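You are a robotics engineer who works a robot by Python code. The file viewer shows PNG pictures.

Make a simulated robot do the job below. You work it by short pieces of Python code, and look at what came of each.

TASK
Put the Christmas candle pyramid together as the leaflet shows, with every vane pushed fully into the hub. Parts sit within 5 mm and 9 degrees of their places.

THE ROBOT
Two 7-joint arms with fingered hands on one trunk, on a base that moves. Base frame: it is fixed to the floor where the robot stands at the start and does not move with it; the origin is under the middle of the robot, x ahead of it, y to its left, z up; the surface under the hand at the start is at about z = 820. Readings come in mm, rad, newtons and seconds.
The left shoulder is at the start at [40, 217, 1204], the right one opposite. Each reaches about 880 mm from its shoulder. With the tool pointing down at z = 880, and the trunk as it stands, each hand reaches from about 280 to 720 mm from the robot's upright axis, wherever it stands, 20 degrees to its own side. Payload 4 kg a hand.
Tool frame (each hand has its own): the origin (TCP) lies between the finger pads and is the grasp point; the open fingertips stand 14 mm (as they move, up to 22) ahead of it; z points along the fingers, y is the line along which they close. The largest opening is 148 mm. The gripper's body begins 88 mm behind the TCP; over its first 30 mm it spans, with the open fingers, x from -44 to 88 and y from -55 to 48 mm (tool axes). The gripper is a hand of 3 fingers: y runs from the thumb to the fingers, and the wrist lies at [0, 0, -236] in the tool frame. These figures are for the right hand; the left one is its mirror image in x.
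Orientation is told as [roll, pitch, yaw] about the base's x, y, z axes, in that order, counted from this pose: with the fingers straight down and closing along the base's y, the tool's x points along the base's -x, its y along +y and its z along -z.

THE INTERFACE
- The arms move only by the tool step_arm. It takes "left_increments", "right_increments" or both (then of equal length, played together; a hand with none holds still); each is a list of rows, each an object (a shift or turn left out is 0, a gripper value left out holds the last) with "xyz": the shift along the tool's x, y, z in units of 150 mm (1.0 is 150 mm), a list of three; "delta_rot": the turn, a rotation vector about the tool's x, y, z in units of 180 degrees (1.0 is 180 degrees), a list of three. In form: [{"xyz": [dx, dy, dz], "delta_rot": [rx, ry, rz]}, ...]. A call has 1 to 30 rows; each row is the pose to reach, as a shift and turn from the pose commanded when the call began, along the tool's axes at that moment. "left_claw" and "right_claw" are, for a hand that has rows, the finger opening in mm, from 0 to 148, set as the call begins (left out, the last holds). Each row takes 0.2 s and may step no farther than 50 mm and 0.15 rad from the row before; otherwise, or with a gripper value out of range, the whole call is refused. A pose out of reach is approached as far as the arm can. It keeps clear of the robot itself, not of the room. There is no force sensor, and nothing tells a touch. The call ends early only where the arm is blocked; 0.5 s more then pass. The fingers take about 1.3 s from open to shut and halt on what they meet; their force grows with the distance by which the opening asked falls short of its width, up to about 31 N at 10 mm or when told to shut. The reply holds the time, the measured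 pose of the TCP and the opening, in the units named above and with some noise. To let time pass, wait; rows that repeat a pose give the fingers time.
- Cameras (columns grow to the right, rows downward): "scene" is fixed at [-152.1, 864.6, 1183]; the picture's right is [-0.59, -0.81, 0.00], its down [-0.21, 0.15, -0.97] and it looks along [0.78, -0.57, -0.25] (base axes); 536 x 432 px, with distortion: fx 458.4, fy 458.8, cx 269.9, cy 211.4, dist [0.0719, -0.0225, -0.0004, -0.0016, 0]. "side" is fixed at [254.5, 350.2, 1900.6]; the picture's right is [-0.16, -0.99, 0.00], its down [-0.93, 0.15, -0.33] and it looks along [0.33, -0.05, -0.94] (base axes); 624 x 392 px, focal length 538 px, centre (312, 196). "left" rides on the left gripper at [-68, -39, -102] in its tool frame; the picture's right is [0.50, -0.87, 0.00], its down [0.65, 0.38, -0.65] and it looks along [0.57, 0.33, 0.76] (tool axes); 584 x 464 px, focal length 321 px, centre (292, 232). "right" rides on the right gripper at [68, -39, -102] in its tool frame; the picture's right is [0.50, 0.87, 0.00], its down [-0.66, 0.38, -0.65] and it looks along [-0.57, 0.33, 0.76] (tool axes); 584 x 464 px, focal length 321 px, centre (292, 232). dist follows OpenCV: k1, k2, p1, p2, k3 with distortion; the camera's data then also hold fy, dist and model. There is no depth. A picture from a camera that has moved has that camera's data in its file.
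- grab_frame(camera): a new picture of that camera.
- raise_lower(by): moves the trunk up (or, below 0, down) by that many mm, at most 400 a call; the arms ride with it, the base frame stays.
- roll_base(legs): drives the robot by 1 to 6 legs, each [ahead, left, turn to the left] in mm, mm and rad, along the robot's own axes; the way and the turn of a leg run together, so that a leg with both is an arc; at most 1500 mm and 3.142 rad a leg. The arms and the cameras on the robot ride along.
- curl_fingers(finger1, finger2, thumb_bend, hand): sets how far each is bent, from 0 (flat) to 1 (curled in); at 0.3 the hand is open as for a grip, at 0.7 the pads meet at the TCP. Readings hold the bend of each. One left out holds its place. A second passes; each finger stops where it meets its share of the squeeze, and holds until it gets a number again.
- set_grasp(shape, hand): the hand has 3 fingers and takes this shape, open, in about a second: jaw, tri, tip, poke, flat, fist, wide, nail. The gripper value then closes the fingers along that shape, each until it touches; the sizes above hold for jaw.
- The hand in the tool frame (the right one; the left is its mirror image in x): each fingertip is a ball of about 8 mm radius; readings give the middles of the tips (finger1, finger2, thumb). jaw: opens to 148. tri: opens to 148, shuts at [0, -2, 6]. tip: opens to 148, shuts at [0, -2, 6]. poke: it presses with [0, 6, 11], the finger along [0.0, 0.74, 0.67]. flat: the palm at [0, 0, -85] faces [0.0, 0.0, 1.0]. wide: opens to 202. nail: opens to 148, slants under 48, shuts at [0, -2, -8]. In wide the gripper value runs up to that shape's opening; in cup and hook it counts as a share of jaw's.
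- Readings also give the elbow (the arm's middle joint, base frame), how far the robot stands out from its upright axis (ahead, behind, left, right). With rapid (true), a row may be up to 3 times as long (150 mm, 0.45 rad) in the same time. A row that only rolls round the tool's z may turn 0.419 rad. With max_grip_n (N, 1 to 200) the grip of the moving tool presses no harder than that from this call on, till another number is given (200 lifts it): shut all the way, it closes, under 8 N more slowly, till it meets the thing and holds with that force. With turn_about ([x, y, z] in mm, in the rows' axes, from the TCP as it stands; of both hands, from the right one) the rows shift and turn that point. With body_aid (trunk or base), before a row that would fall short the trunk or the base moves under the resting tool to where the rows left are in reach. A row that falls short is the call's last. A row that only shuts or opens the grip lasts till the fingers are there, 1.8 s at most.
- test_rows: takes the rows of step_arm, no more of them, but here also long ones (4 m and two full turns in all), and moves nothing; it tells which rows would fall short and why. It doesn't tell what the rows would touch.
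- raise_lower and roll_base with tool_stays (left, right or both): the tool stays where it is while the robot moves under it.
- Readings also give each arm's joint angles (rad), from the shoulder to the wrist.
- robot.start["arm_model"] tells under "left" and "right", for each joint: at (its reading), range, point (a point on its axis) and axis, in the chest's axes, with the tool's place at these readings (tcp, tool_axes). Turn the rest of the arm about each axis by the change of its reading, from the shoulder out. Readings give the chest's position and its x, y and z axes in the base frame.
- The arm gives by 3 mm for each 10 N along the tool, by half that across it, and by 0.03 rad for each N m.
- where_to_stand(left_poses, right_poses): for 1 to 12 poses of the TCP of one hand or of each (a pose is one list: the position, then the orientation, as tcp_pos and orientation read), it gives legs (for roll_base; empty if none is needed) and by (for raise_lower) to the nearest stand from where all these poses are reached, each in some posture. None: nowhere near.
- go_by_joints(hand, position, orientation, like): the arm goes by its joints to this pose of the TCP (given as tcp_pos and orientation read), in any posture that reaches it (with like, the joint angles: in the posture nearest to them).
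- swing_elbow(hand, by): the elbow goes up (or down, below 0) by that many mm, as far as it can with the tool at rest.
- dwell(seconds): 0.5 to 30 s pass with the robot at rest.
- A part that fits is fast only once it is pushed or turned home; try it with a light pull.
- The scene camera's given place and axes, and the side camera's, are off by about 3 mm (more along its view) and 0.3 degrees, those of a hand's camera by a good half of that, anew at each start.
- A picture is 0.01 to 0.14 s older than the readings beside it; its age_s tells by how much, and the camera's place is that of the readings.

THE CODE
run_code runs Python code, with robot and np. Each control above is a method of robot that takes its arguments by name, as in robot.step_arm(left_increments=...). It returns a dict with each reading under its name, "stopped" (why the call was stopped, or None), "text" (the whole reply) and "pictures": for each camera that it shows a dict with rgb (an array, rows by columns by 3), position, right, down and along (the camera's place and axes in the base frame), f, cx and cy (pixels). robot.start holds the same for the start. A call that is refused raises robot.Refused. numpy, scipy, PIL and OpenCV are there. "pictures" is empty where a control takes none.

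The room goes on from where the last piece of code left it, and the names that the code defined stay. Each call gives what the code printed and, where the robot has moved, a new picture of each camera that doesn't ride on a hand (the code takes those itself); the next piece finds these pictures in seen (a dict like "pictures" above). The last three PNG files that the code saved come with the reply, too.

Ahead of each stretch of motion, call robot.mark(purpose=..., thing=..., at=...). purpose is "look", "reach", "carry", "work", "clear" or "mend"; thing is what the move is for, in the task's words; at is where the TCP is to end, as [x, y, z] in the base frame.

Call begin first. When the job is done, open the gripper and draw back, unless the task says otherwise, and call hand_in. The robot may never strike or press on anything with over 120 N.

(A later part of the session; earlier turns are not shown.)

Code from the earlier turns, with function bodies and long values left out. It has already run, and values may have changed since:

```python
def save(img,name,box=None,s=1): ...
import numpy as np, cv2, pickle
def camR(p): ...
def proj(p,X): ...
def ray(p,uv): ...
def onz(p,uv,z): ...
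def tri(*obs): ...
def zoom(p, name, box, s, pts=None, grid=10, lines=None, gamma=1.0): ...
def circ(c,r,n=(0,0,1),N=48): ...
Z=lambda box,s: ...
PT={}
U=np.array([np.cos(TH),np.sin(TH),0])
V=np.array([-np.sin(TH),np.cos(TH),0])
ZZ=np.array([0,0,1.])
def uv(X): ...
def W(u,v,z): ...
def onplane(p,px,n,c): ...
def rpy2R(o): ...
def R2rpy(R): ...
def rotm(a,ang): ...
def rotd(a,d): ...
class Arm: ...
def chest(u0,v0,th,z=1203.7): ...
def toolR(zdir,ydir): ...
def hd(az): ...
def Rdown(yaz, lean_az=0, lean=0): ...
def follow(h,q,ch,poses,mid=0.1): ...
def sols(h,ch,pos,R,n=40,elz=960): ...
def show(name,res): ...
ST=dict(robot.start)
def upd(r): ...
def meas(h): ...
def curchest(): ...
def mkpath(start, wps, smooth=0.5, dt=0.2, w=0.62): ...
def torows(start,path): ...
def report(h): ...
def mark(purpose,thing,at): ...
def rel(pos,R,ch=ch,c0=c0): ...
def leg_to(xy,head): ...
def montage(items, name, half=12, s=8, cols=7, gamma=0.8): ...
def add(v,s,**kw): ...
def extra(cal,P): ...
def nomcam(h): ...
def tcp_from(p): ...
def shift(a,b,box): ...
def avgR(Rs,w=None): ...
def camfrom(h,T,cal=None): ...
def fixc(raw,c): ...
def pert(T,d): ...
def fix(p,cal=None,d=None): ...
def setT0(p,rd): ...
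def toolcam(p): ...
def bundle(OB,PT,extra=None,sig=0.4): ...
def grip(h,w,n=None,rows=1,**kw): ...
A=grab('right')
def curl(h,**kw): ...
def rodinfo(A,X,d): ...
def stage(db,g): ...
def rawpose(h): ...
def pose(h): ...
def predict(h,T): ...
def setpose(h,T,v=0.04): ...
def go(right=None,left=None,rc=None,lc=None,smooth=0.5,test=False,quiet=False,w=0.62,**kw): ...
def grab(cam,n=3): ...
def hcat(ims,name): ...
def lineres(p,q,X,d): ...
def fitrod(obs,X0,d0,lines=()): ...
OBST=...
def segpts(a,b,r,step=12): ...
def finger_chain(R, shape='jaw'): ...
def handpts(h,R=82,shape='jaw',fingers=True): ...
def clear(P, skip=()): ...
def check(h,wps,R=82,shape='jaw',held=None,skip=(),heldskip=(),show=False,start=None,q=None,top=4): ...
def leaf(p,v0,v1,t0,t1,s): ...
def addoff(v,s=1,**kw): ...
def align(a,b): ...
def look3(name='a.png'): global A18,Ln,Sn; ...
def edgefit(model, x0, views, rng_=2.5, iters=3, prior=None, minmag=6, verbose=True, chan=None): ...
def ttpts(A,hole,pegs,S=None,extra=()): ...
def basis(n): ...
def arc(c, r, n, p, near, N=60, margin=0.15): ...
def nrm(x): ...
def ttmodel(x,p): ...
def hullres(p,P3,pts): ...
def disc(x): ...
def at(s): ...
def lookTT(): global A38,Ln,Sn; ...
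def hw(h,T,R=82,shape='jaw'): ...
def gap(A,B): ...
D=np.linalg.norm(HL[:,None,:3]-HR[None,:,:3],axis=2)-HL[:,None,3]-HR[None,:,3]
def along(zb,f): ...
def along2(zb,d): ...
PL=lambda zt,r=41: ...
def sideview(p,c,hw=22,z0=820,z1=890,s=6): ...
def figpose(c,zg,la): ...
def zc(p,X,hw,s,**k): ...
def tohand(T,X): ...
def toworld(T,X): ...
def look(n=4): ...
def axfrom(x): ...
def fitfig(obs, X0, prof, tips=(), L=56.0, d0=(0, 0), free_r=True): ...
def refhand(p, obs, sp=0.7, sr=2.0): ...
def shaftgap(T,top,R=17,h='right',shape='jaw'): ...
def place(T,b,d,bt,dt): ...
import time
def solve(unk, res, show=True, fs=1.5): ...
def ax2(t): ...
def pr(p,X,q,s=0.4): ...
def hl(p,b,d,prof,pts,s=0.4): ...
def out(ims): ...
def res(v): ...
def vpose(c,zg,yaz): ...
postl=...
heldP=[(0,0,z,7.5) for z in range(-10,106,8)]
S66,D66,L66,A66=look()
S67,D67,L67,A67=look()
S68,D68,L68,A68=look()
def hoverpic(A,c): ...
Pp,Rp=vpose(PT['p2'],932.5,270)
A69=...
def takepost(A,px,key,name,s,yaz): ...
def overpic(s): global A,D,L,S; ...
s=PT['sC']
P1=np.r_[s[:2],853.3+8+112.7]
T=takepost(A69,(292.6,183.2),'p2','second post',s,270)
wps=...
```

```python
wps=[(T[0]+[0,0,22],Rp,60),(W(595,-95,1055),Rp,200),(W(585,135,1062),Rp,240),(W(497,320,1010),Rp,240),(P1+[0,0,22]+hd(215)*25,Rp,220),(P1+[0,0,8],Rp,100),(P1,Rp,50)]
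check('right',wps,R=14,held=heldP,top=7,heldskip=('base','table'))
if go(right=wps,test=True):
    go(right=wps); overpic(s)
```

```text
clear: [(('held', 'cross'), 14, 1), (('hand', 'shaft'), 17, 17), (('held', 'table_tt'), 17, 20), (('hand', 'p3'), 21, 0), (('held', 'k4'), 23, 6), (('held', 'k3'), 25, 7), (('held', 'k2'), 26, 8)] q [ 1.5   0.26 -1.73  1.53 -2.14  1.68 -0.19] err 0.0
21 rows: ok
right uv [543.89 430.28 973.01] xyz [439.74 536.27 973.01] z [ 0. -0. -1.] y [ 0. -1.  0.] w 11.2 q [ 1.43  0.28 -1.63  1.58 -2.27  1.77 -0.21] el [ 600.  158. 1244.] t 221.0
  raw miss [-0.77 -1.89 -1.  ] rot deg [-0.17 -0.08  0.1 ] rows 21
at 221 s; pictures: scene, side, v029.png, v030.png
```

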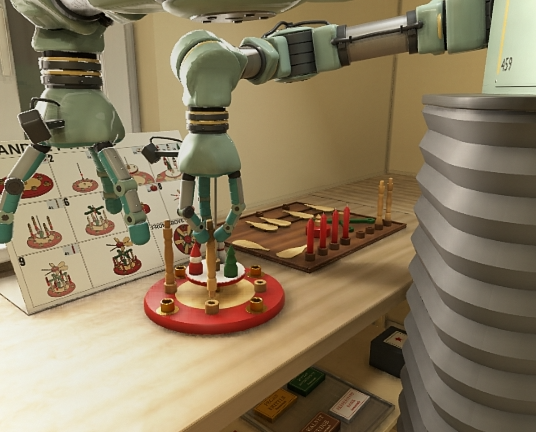

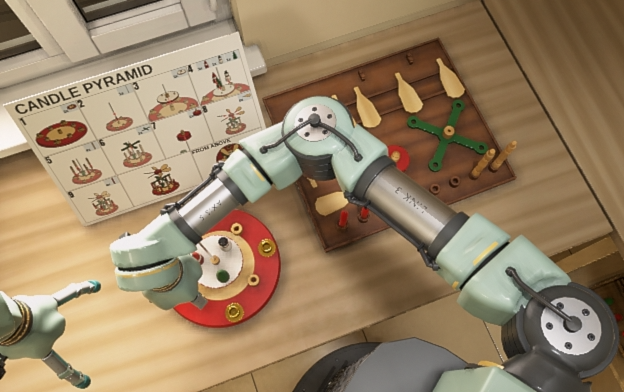

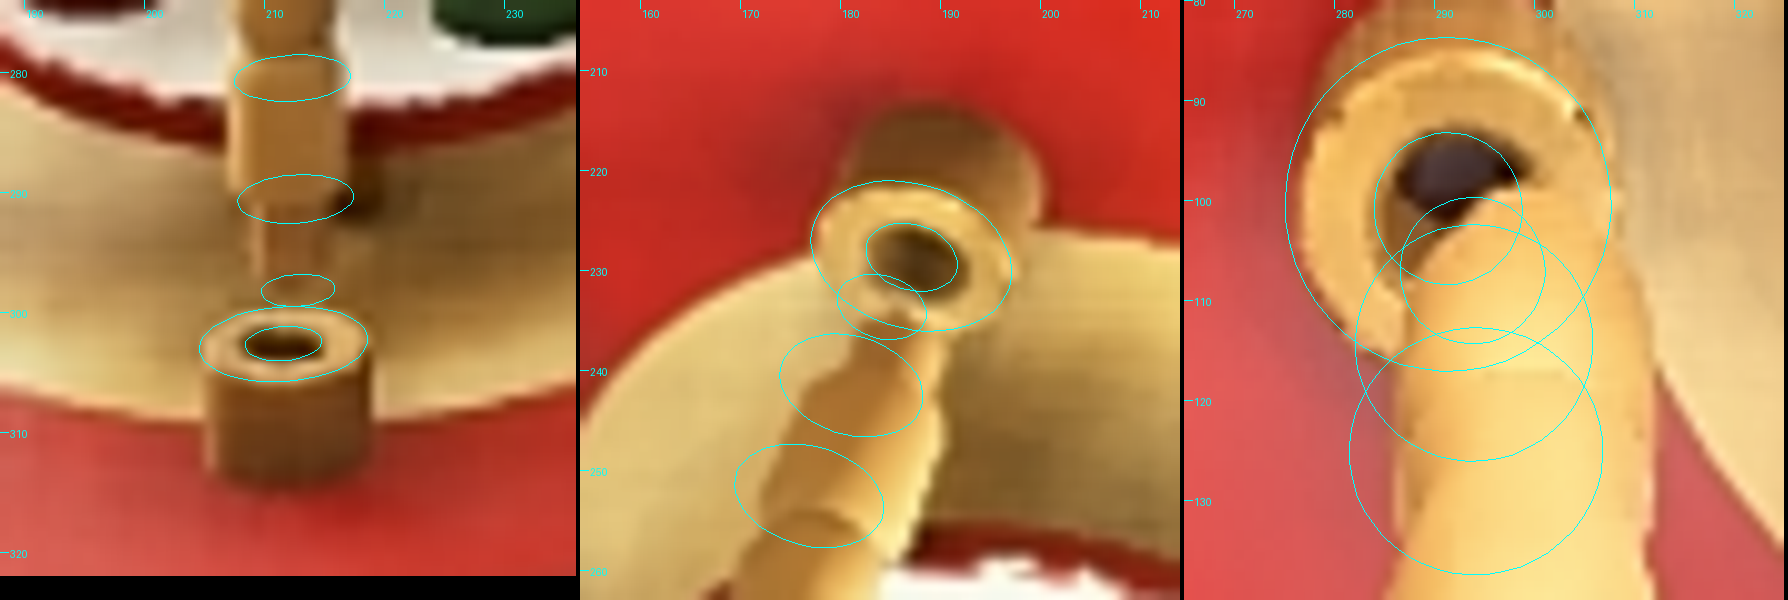

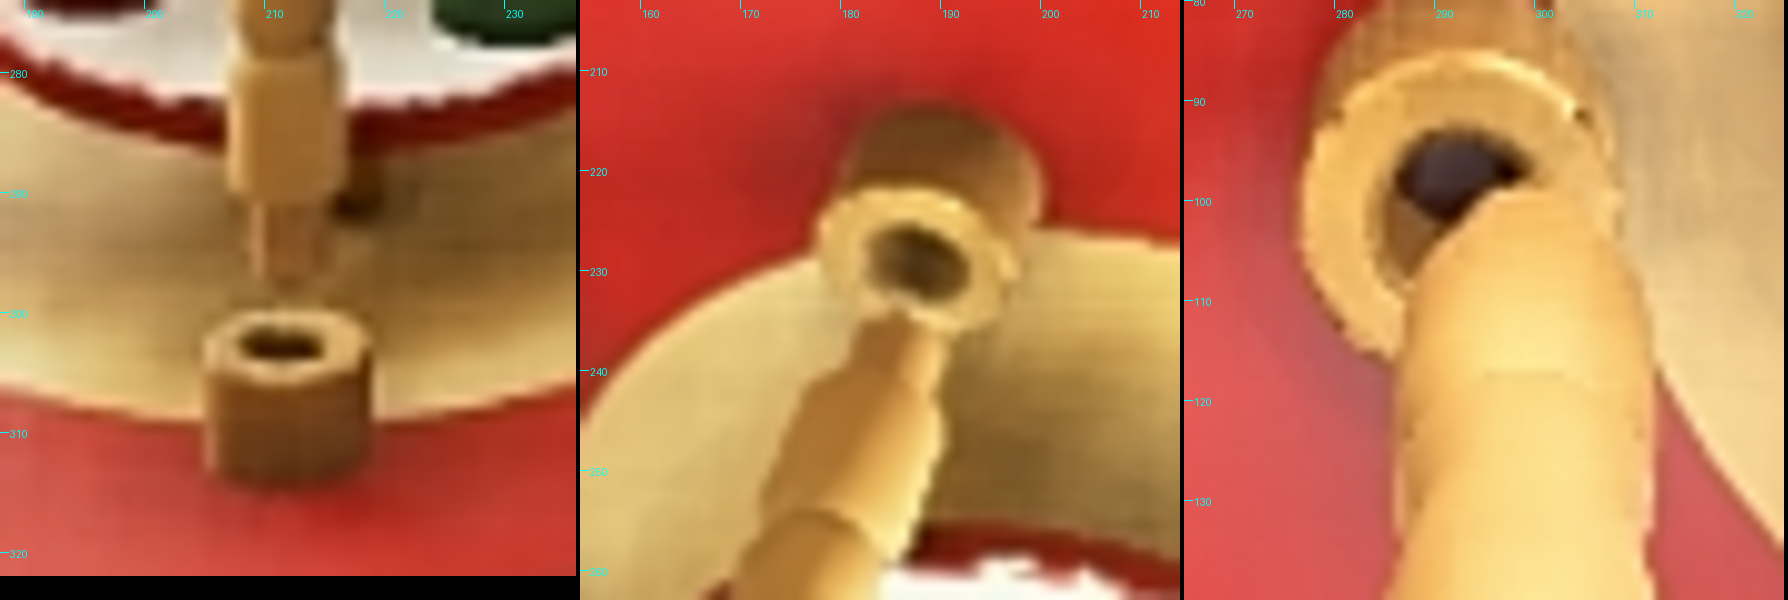

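```python
out([zoom(A66,None,(265,190,325,255),10),zoom(A,None,(265,190,325,255),10)])
```

```text
at 221 s; pictures: v031.png
```

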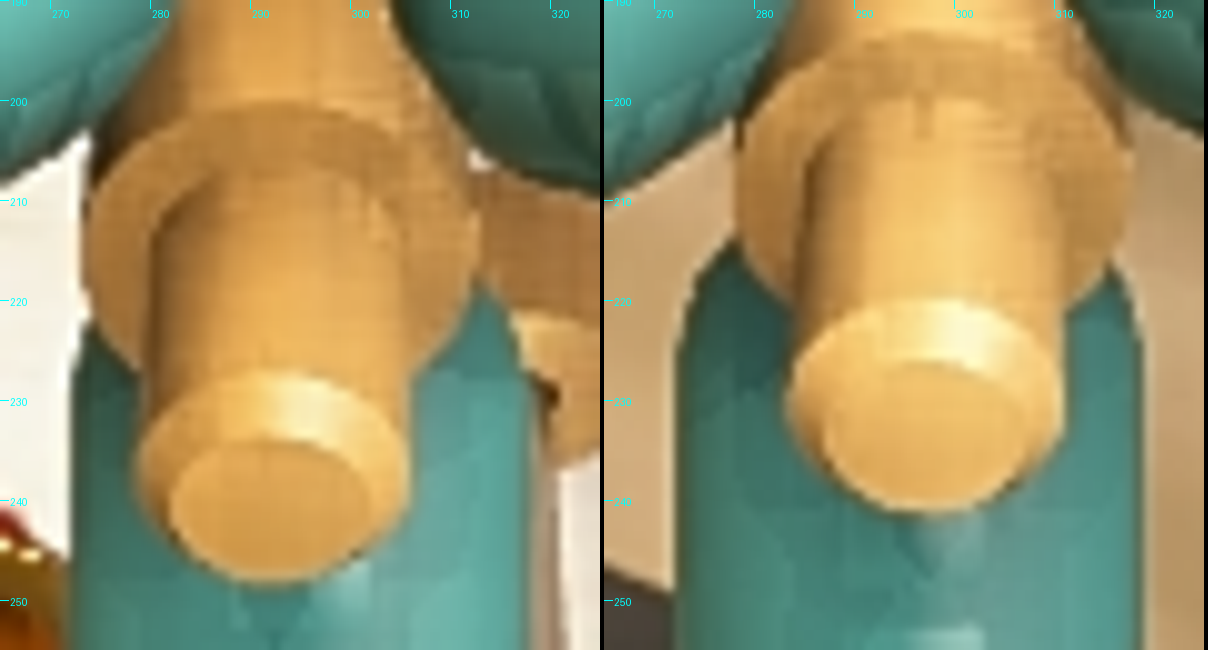

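```python
def insertpost(e,s,dz=25.5):
    global S,D,L,A
    T=pose('right'); A0=A
    go(right=[(T[0]+e-3.5*ZZ,T[1],18),(T[0]+e-dz*ZZ,T[1],16)],smooth=0.3)
    S,D,L,A=look(); print(ST['right_fingertips'])
    ln=postl(np.r_[s[:2],840.3])
    out([zc(S,s+[0,0,55],20,7,hh=55,lines=ln),zc(L,s+[0,0,20],30,8,hh=48),zoom(A0,None,(265,80,325,250),4),zoom(A,None,(265,80,325,250),4)])
insertpost(4.7*hd(120)+0.35*hd(210),s,dz=25)
```

```text
right uv [540.92 436.15 948.2 ] xyz [435.59 541.37 948.2 ] z [ 0. -0. -1.] y [ 0. -1.  0.] w 11.9 q [ 1.38  0.26 -1.65  1.54 -2.29  1.74 -0.21] el [ 598.  164. 1227.] t 223.6
  raw miss [-0.53  3.31  0.33] rot deg [0.05 0.02 0.12] rows 10
[[14.2, 6.9, 6.2], [-9.2, 5.2, 4.5], [0.2, -13.2, 5.6]]
at 224 s; pictures: scene, side, v032.png
```

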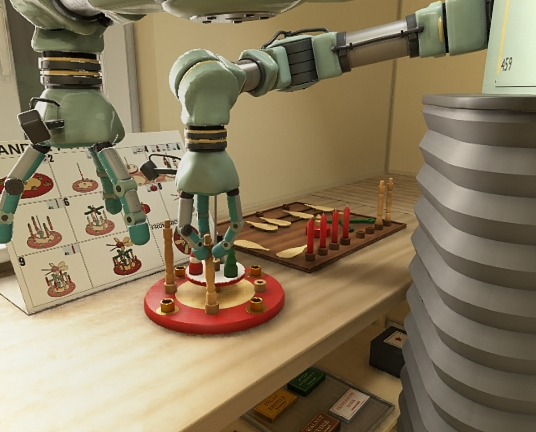

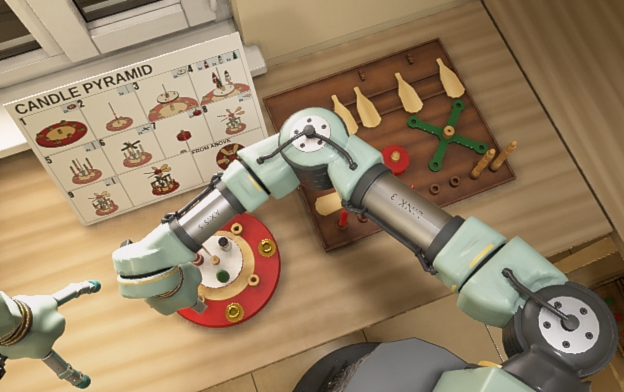

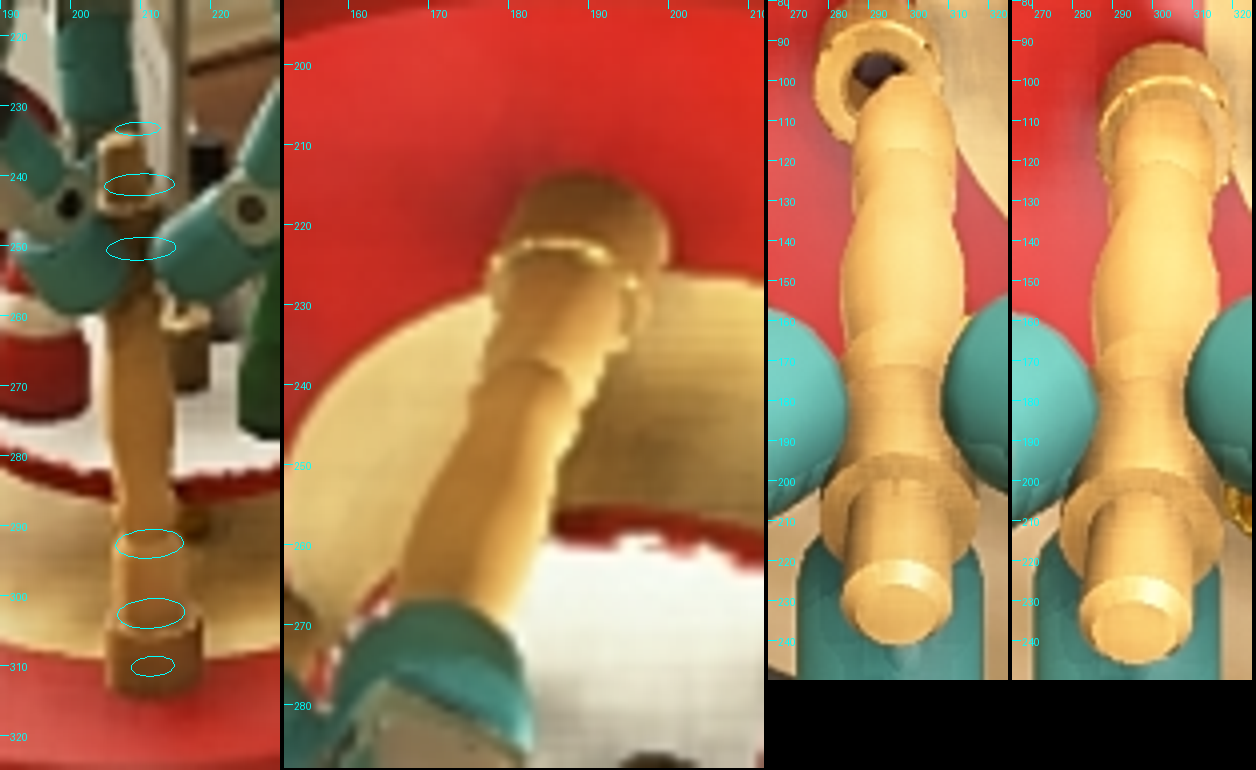

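```python
top,r=tri((S,(206.9,234.2)),(A,(296,238.5))); print(uv(top),r,uv(s))
e=np.r_[(s-top)[:2],0]; print(uv(e))
T=pose('right')
go(right=[(T[0]+e-0.5*ZZ,T[1],12)],smooth=0.2)
S,D,L,A=look()
ln=postl(np.r_[s[:2],840.3])
out([zc(S,s+[0,0,55],20,7,hh=55,lines=ln),zc(L,s+[0,0,50],36,6,hh=70,lines=ln),zoom(A,None,(265,80,325,250),4,lines=ln)])
```

```text
[543.64 437.6  968.73] [ 0.51 -0.45 -0.07 -0.14] [544.66 432.16 853.31]
[ 1.01 -5.44  0.  ]
right uv [542.52 431.3  947.77] xyz [438.18 536.97 947.77] z [ 0. -0. -1.] y [ 0. -1.  0.] w 11.6 q [ 1.38  0.28 -1.65  1.55 -2.29  1.73 -0.2 ] el [ 599.  160. 1229.] t 224.7
  raw miss [1.28 1.28 0.14] rot deg [ 0.06 -0.01  0.04] rows 4
at 225 s; pictures: scene, side, v033.png
```

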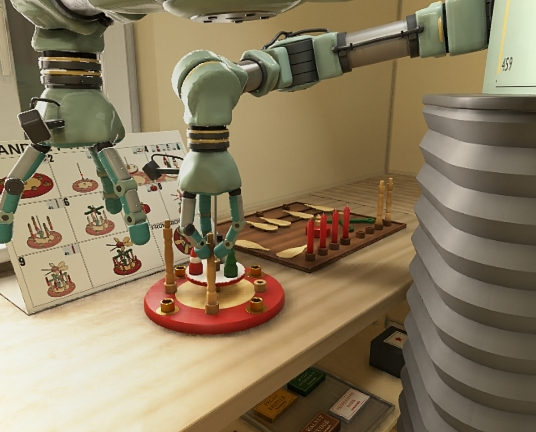

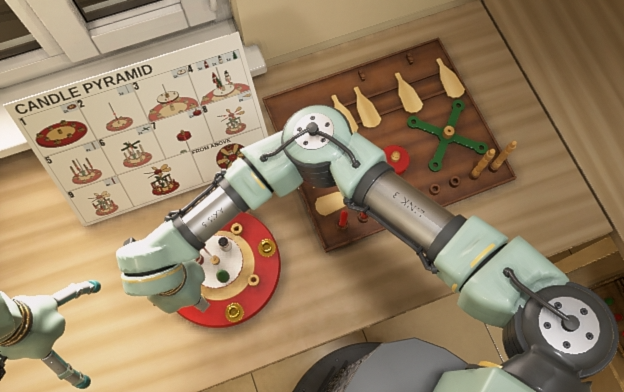

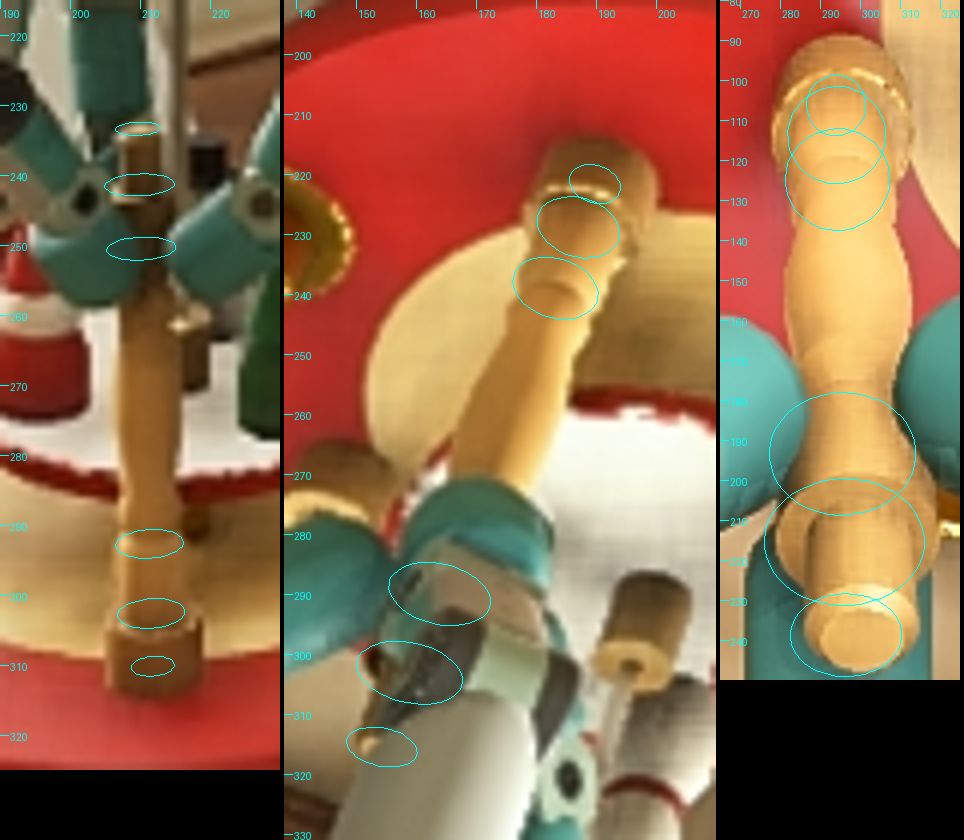

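```python
T=pose('right'); OBST['qC']=(544.7,432.2,8,969)
Pp,Rp=vpose(PT['p3'],932.5,270)
wps=[(T[0]+45*ZZ+3*hd(134),Rp,110),(W(497,395,1005),Rp,200),(W(505,290,1010),Rp,240),(W(590,100,1005),Rp,240),(Pp+[0,0,55],Rp,240),(Pp+[0,0,38],Rp,80)]
check('right',wps,R=24,top=7)
if go(right=wps,test=True):
    mark('clear','second post',wps[0][0]); grip('right',30)
    mark('reach','third post',Pp); go(right=wps)
    S,D,L,A=look()
    ln=postl(np.r_[PT['sC'][:2],840.3])
    out([zc(S,PT['sC']+[0,0,55],20,7,hh=55,lines=ln),zc(L,PT['sC']+[0,0,60],36,5,hh=80,lines=ln),hoverpic(A,PT['p3'])])
```

```text
clear: [(('hand', 'qC'), 3, 2), (('hand', 'p3'), 9, 19), (('hand', 'shaft'), 15, 0), (('hand', 'p4'), 24, 19), (('hand', 'ft'), 29, 0), (('hand', 'fs'), 31, 0), (('hand', 'table_tt'), 37, 0)] q [ 1.36  1.97 -1.76  2.06 -2.09  1.42 -1.26] err 0.0
20 rows: ok
right width 29.9 tips [[20.4, 12.4, 6.2], [-19.7, 10.8, 5.3], [0.0, -22.5, 5.7]] bend [0.62, 0.62, 0.62] t 225.9
right uv [ 587.59 -189.86  976.62] xyz [614.55 -60.33 976.62] z [ 0. -0. -1.] y [ 0. -1.  0.] w 30.3 q [ 1.43  1.99 -1.78  2.08 -2.12  1.48 -1.29] el [ 363. -338. 1309.] t 231.0
  raw miss [-0.77 -0.2   0.12] rot deg [-0.1  -0.06  0.09] rows 20
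at 231 s; pictures: scene, side, v034.png
```

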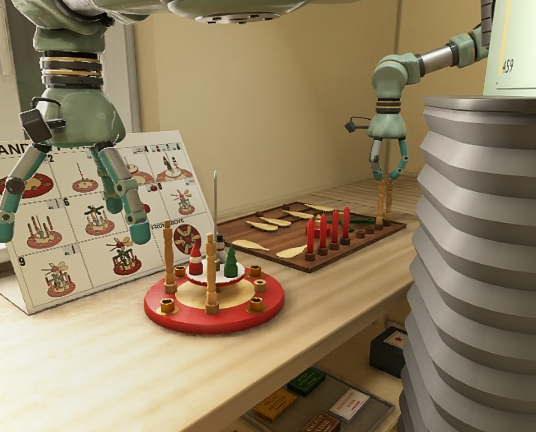

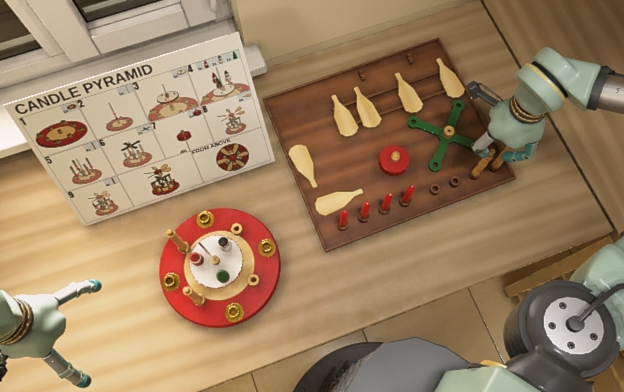

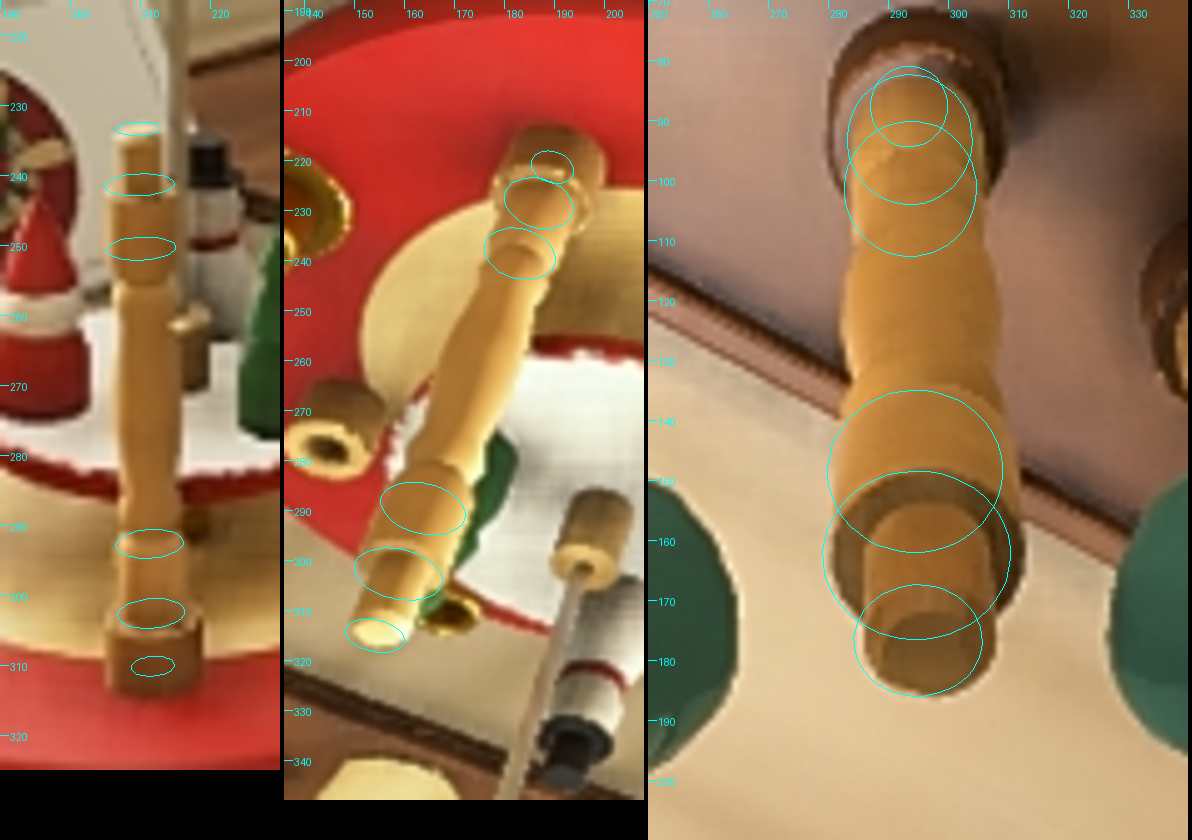

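```python
s=PT['sA']; P1=np.r_[s[:2],853.3+8+112.7]
T=takepost(A,(297,177),'p3','third post',s,270)
wps=[(T[0]+[0,0,22],Rp,60),(W(605,-150,1012),Rp,200),(W(655,-50,1030),Rp,240),(W(670,200,1010),Rp,240),(P1+[0,0,20]+hd(280)*25,Rp,220),(P1+[0,0,8],Rp,90),(P1,Rp,35)]
check('right',wps,R=14,held=heldP,top=7,heldskip=('base','table'))
if go(right=wps,test=True):
    go(right=wps); overpic(s); print(ST['right_fingertips'])
```

```text
post at [ 588.79 -190.45  953.3 ] [ 588.35 -189.66  953.28]
right uv [ 588.17 -189.83  938.55] xyz [615.11 -60.18 938.55] z [-0. -0. -1.] y [-0. -1.  0.] w 30.3 q [ 1.46  1.95 -1.93  2.04 -2.14  1.35 -1.22] el [ 376. -334. 1294.] t 232.5
  raw miss [-0.96  0.95  0.07] rot deg [-0.19  0.08 -0.39] rows 6
right width 13.7 tips [[13.1, 6.5, 6.2], [-11.9, 7.7, 5.3], [0.4, -13.3, 6.4]] bend [0.67, 0.67, 0.66] t 233.7
clear: [(('held', 'cross'), 8, 2), (('held', 'table_tt'), 17, 17), (('hand', 'p4'), 21, 0), (('held', 'fn'), 22, 17), (('hand', 'shaft'), 23, 18), (('held', 'p4'), 29, 0), (('hand', 'fn'), 35, 18)] q [ 1.45  0.6  -1.65  1.58 -2.2   1.71 -0.49] err 0.0
19 rows: ok
right uv [651.17 319.58 976.19] xyz [568.14 450.97 976.19] z [ 0.  0. -1.] y [ 0. -1. -0.] w 15.1 q [ 1.42  0.62 -1.58  1.64 -2.26  1.78 -0.5 ] el [ 628.   37. 1244.] t 238.5
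  raw miss [-1.36 -0.09  2.21] rot deg [ 0.23 -0.25  0.22] rows 19
[[12.3, 7.0, 5.4], [-11.9, 7.7, 5.3], [0.2, -13.6, 5.4]]
at 238 s; pictures: scene, side, v035.png, v036.png
```

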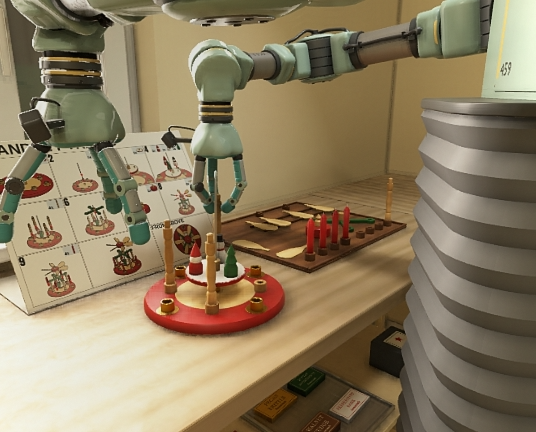

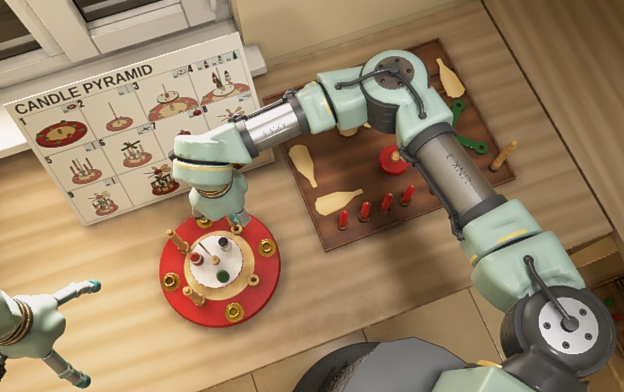

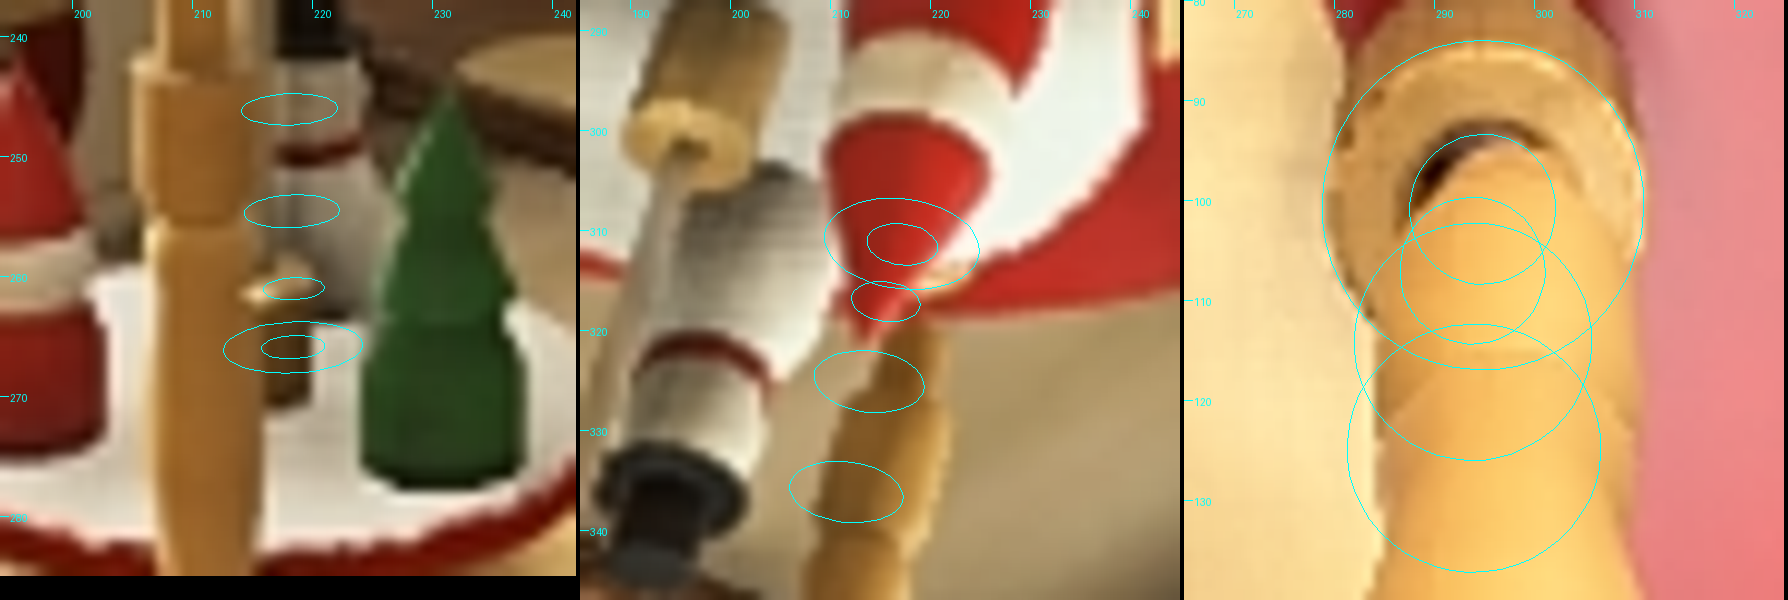

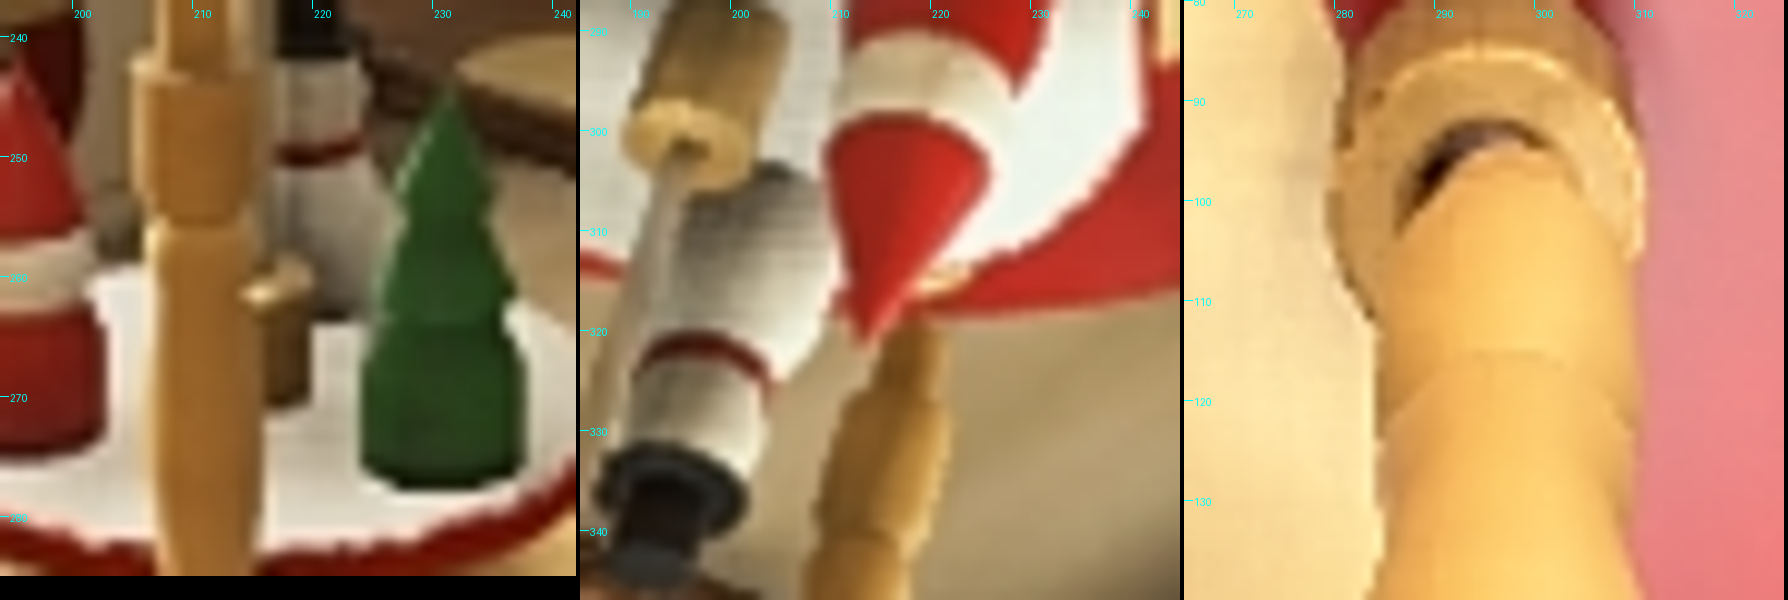

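```python
T=pose('right')
go(right=[(T[0]-3.8*U-0.5*V-4*ZZ,T[1],15)],smooth=0.3)
S,D,L,A=look()
T=pose('right'); b=toworld(T,[0,0,112.7])[0]; ln=postl(np.r_[s[:2],b[2]])[:3]+[circ(s,5),circ(s,11)]
out([zc(L,b,24,12,lines=ln),zoom(A,None,(265,80,325,140),10,lines=ln),zoom(A,None,(265,80,325,140),10)])
```

```text
right uv [647.41 319.15 971.64] xyz [564.57 449.74 971.64] z [ 0.  0. -1.] y [ 0. -1. -0.] w 14.4 q [ 1.41  0.62 -1.58  1.65 -2.27  1.77 -0.48] el [ 632.   39. 1241.] t 239.7
  raw miss [ 0.08  0.11 -0.99] rot deg [-0.07  0.07 -0.04] rows 4
at 240 s; pictures: scene, side, v037.png
```

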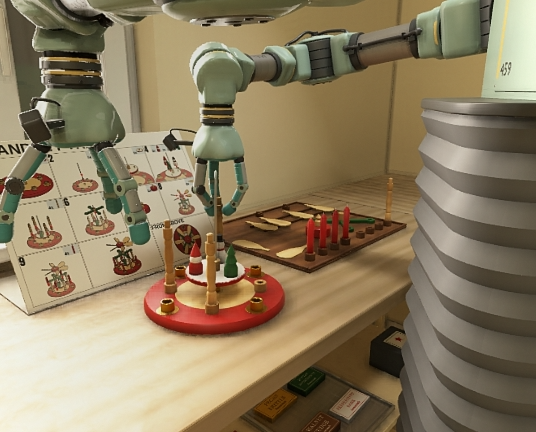

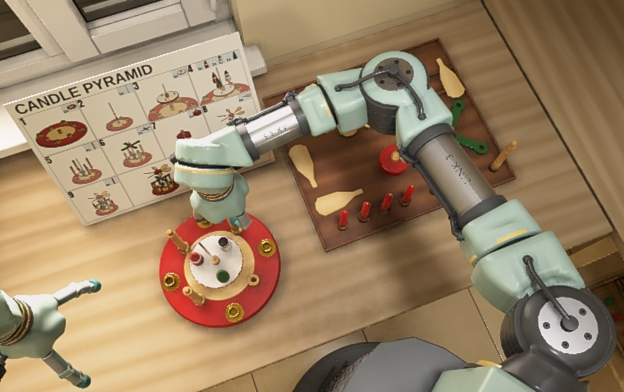

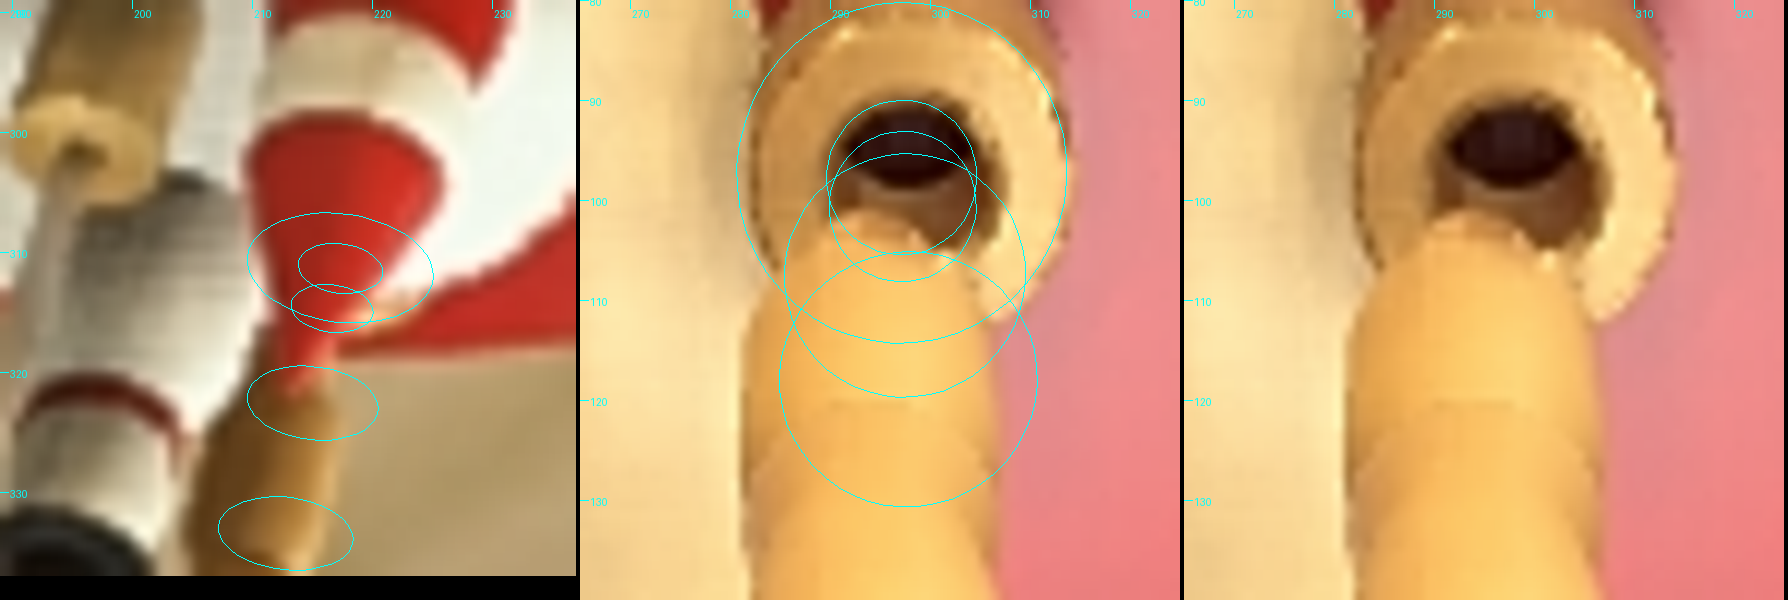

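```python
ims=[]
for i in range(6):
    r=robot.grab_frame(camera='right'); p=r['pictures']['right']; print(r.get('time'),p.get('age_s'),r.get('right_width'),r.get('right_tcp_pos'))
    ims.append(zoom(p['rgb'],None,(270,80,320,250),5)); time.sleep(0.3)
out(ims)
```

```text
None 0.032 None None
None 0.032 None None
None 0.032 None None
None 0.032 None None
None 0.032 None None
None 0.032 None None
at 240 s; pictures: v038.png
```

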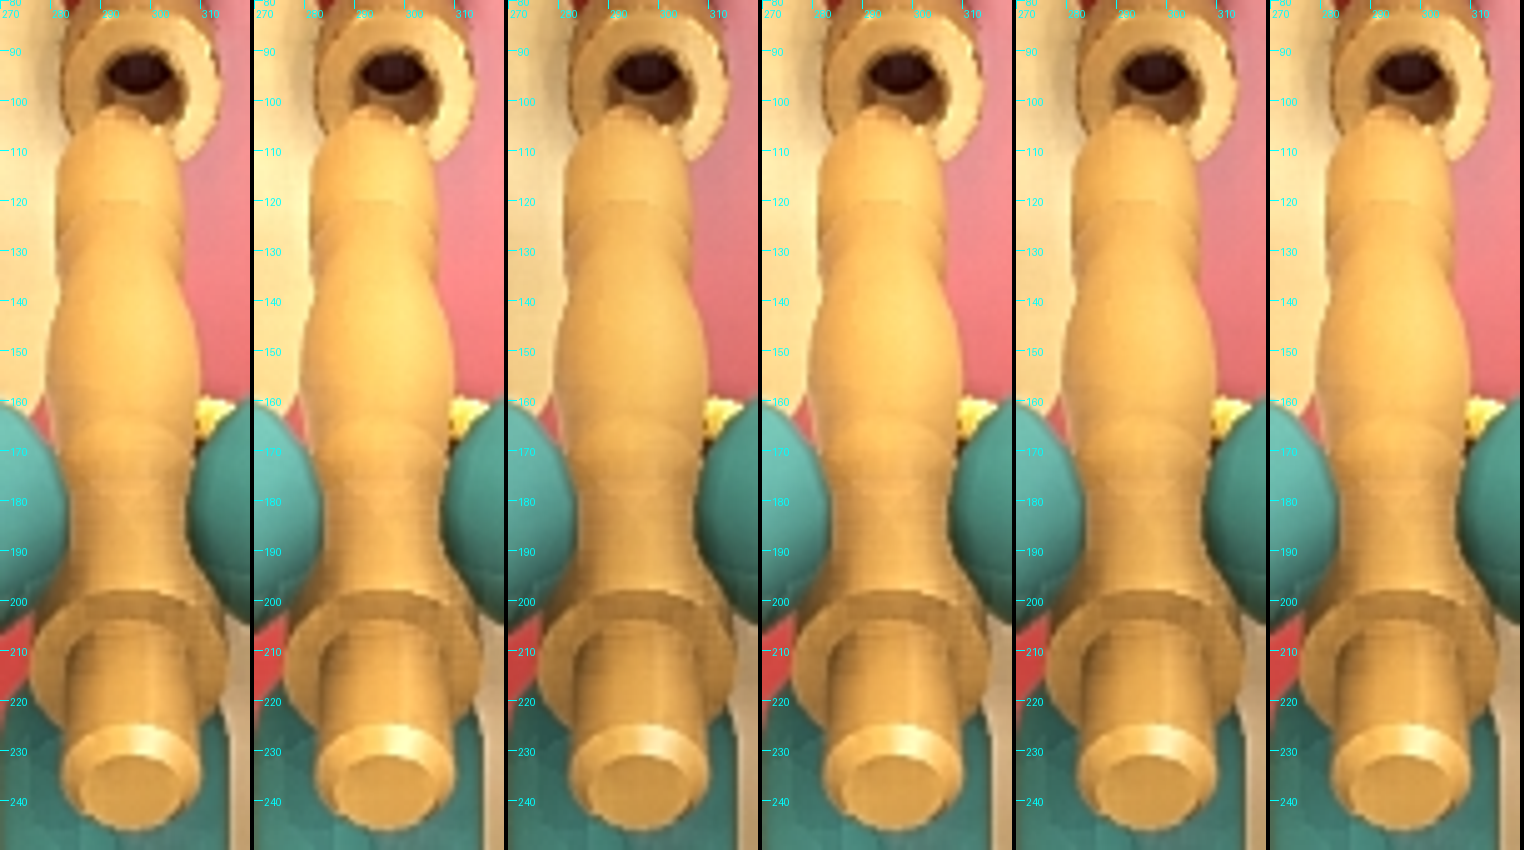

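```python
T=pose('right')
go(right=[(T[0]+5.2*U-0.4*V-3*ZZ,T[1],12)],smooth=0.3)
S,D,L,A=look()
T=pose('right'); b=toworld(T,[0,0,112.7])[0]; ln=postl(np.r_[s[:2],b[2]])[:3]+[circ(s,5),circ(s,11)]
out([zc(L,b,24,12,lines=ln),zoom(A,None,(265,80,325,140),10,lines=ln),zoom(A,None,(265,80,325,140),10)]);print(ST['right_fingertips'])
```

```text
right uv [652.27 318.61 969.04] xyz [569.43 450.26 969.04] z [ 0.  0. -1.] y [ 0. -1. -0.] w 14.8 q [ 1.41  0.62 -1.58  1.63 -2.27  1.77 -0.5 ] el [ 630.   37. 1240.] t 240.8
  raw miss [-0.77 -0.3   0.89] rot deg [0.09 0.01 0.05] rows 4
[[13.2, 6.8, 5.7], [-12.2, 7.5, 4.9], [0.2, -13.6, 5.4]]
at 241 s; pictures: scene, side, v039.png
```

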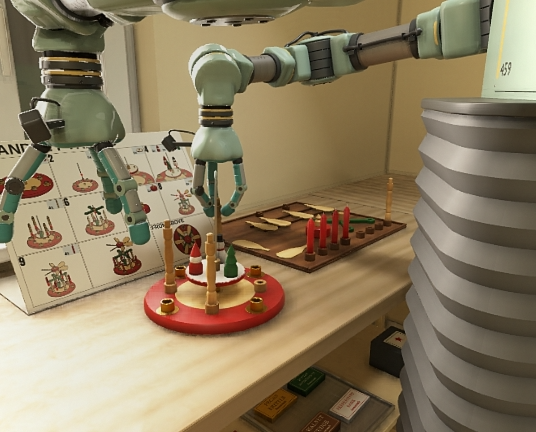

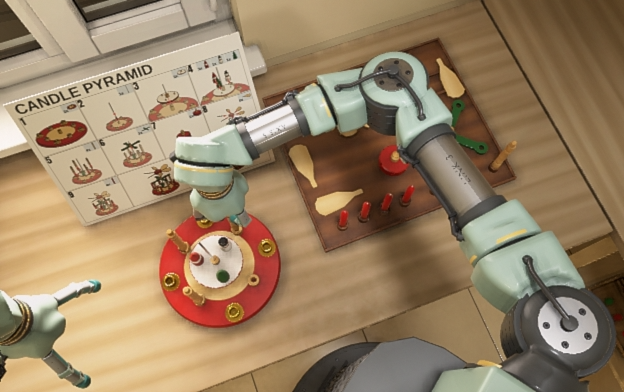

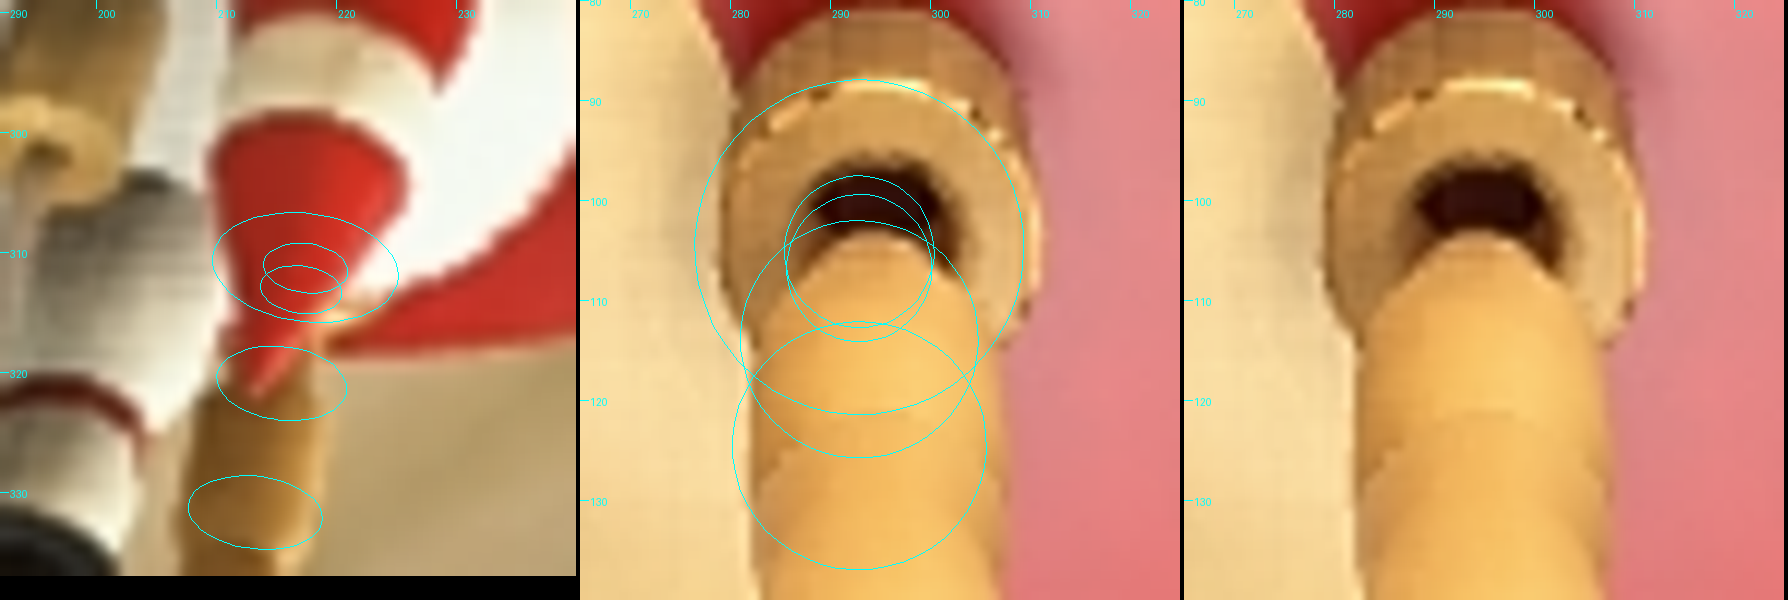

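```python
def insertpost(e,s,zend=949.):
    global S,D,L,A
    T=pose('right'); A0=A; dz=T[0][2]-zend
    go(right=[(T[0]+e-min(2,dz-19)*ZZ,T[1],14),(T[0]+e-dz*ZZ,T[1],16)],smooth=0.3)
    S,D,L,A=look(); print(ST['right_fingertips'])
    ln=postl(np.r_[s[:2],840.3])
    out([zc(S,s+[0,0,55],20,7,hh=55,lines=ln),zc(L,s+[0,0,40],30,6,hh=60,lines=ln),zoom(A0,None,(265,80,325,250),4),zoom(A,None,(265,80,325,250),4),zoom(A,None,(265,80,325,250),4,lines=ln)])
insertpost(1.4*hd(30),s)
```

```text
right uv [653.39 319.23 949.24] xyz [570.39 451.09 949.24] z [ 0.  0. -1.] y [ 0. -1. -0.] w 14.7 q [ 1.37  0.61 -1.59  1.6  -2.28  1.73 -0.49] el [ 626.   40. 1227.] t 242.9
  raw miss [-0.2  -0.19  0.53] rot deg [-0.02  0.   -0.05] rows 9
[[13.2, 6.8, 5.7], [-11.7, 6.5, 5.2], [0.2, -13.6, 5.4]]
at 243 s; pictures: scene, side, v040.png
```

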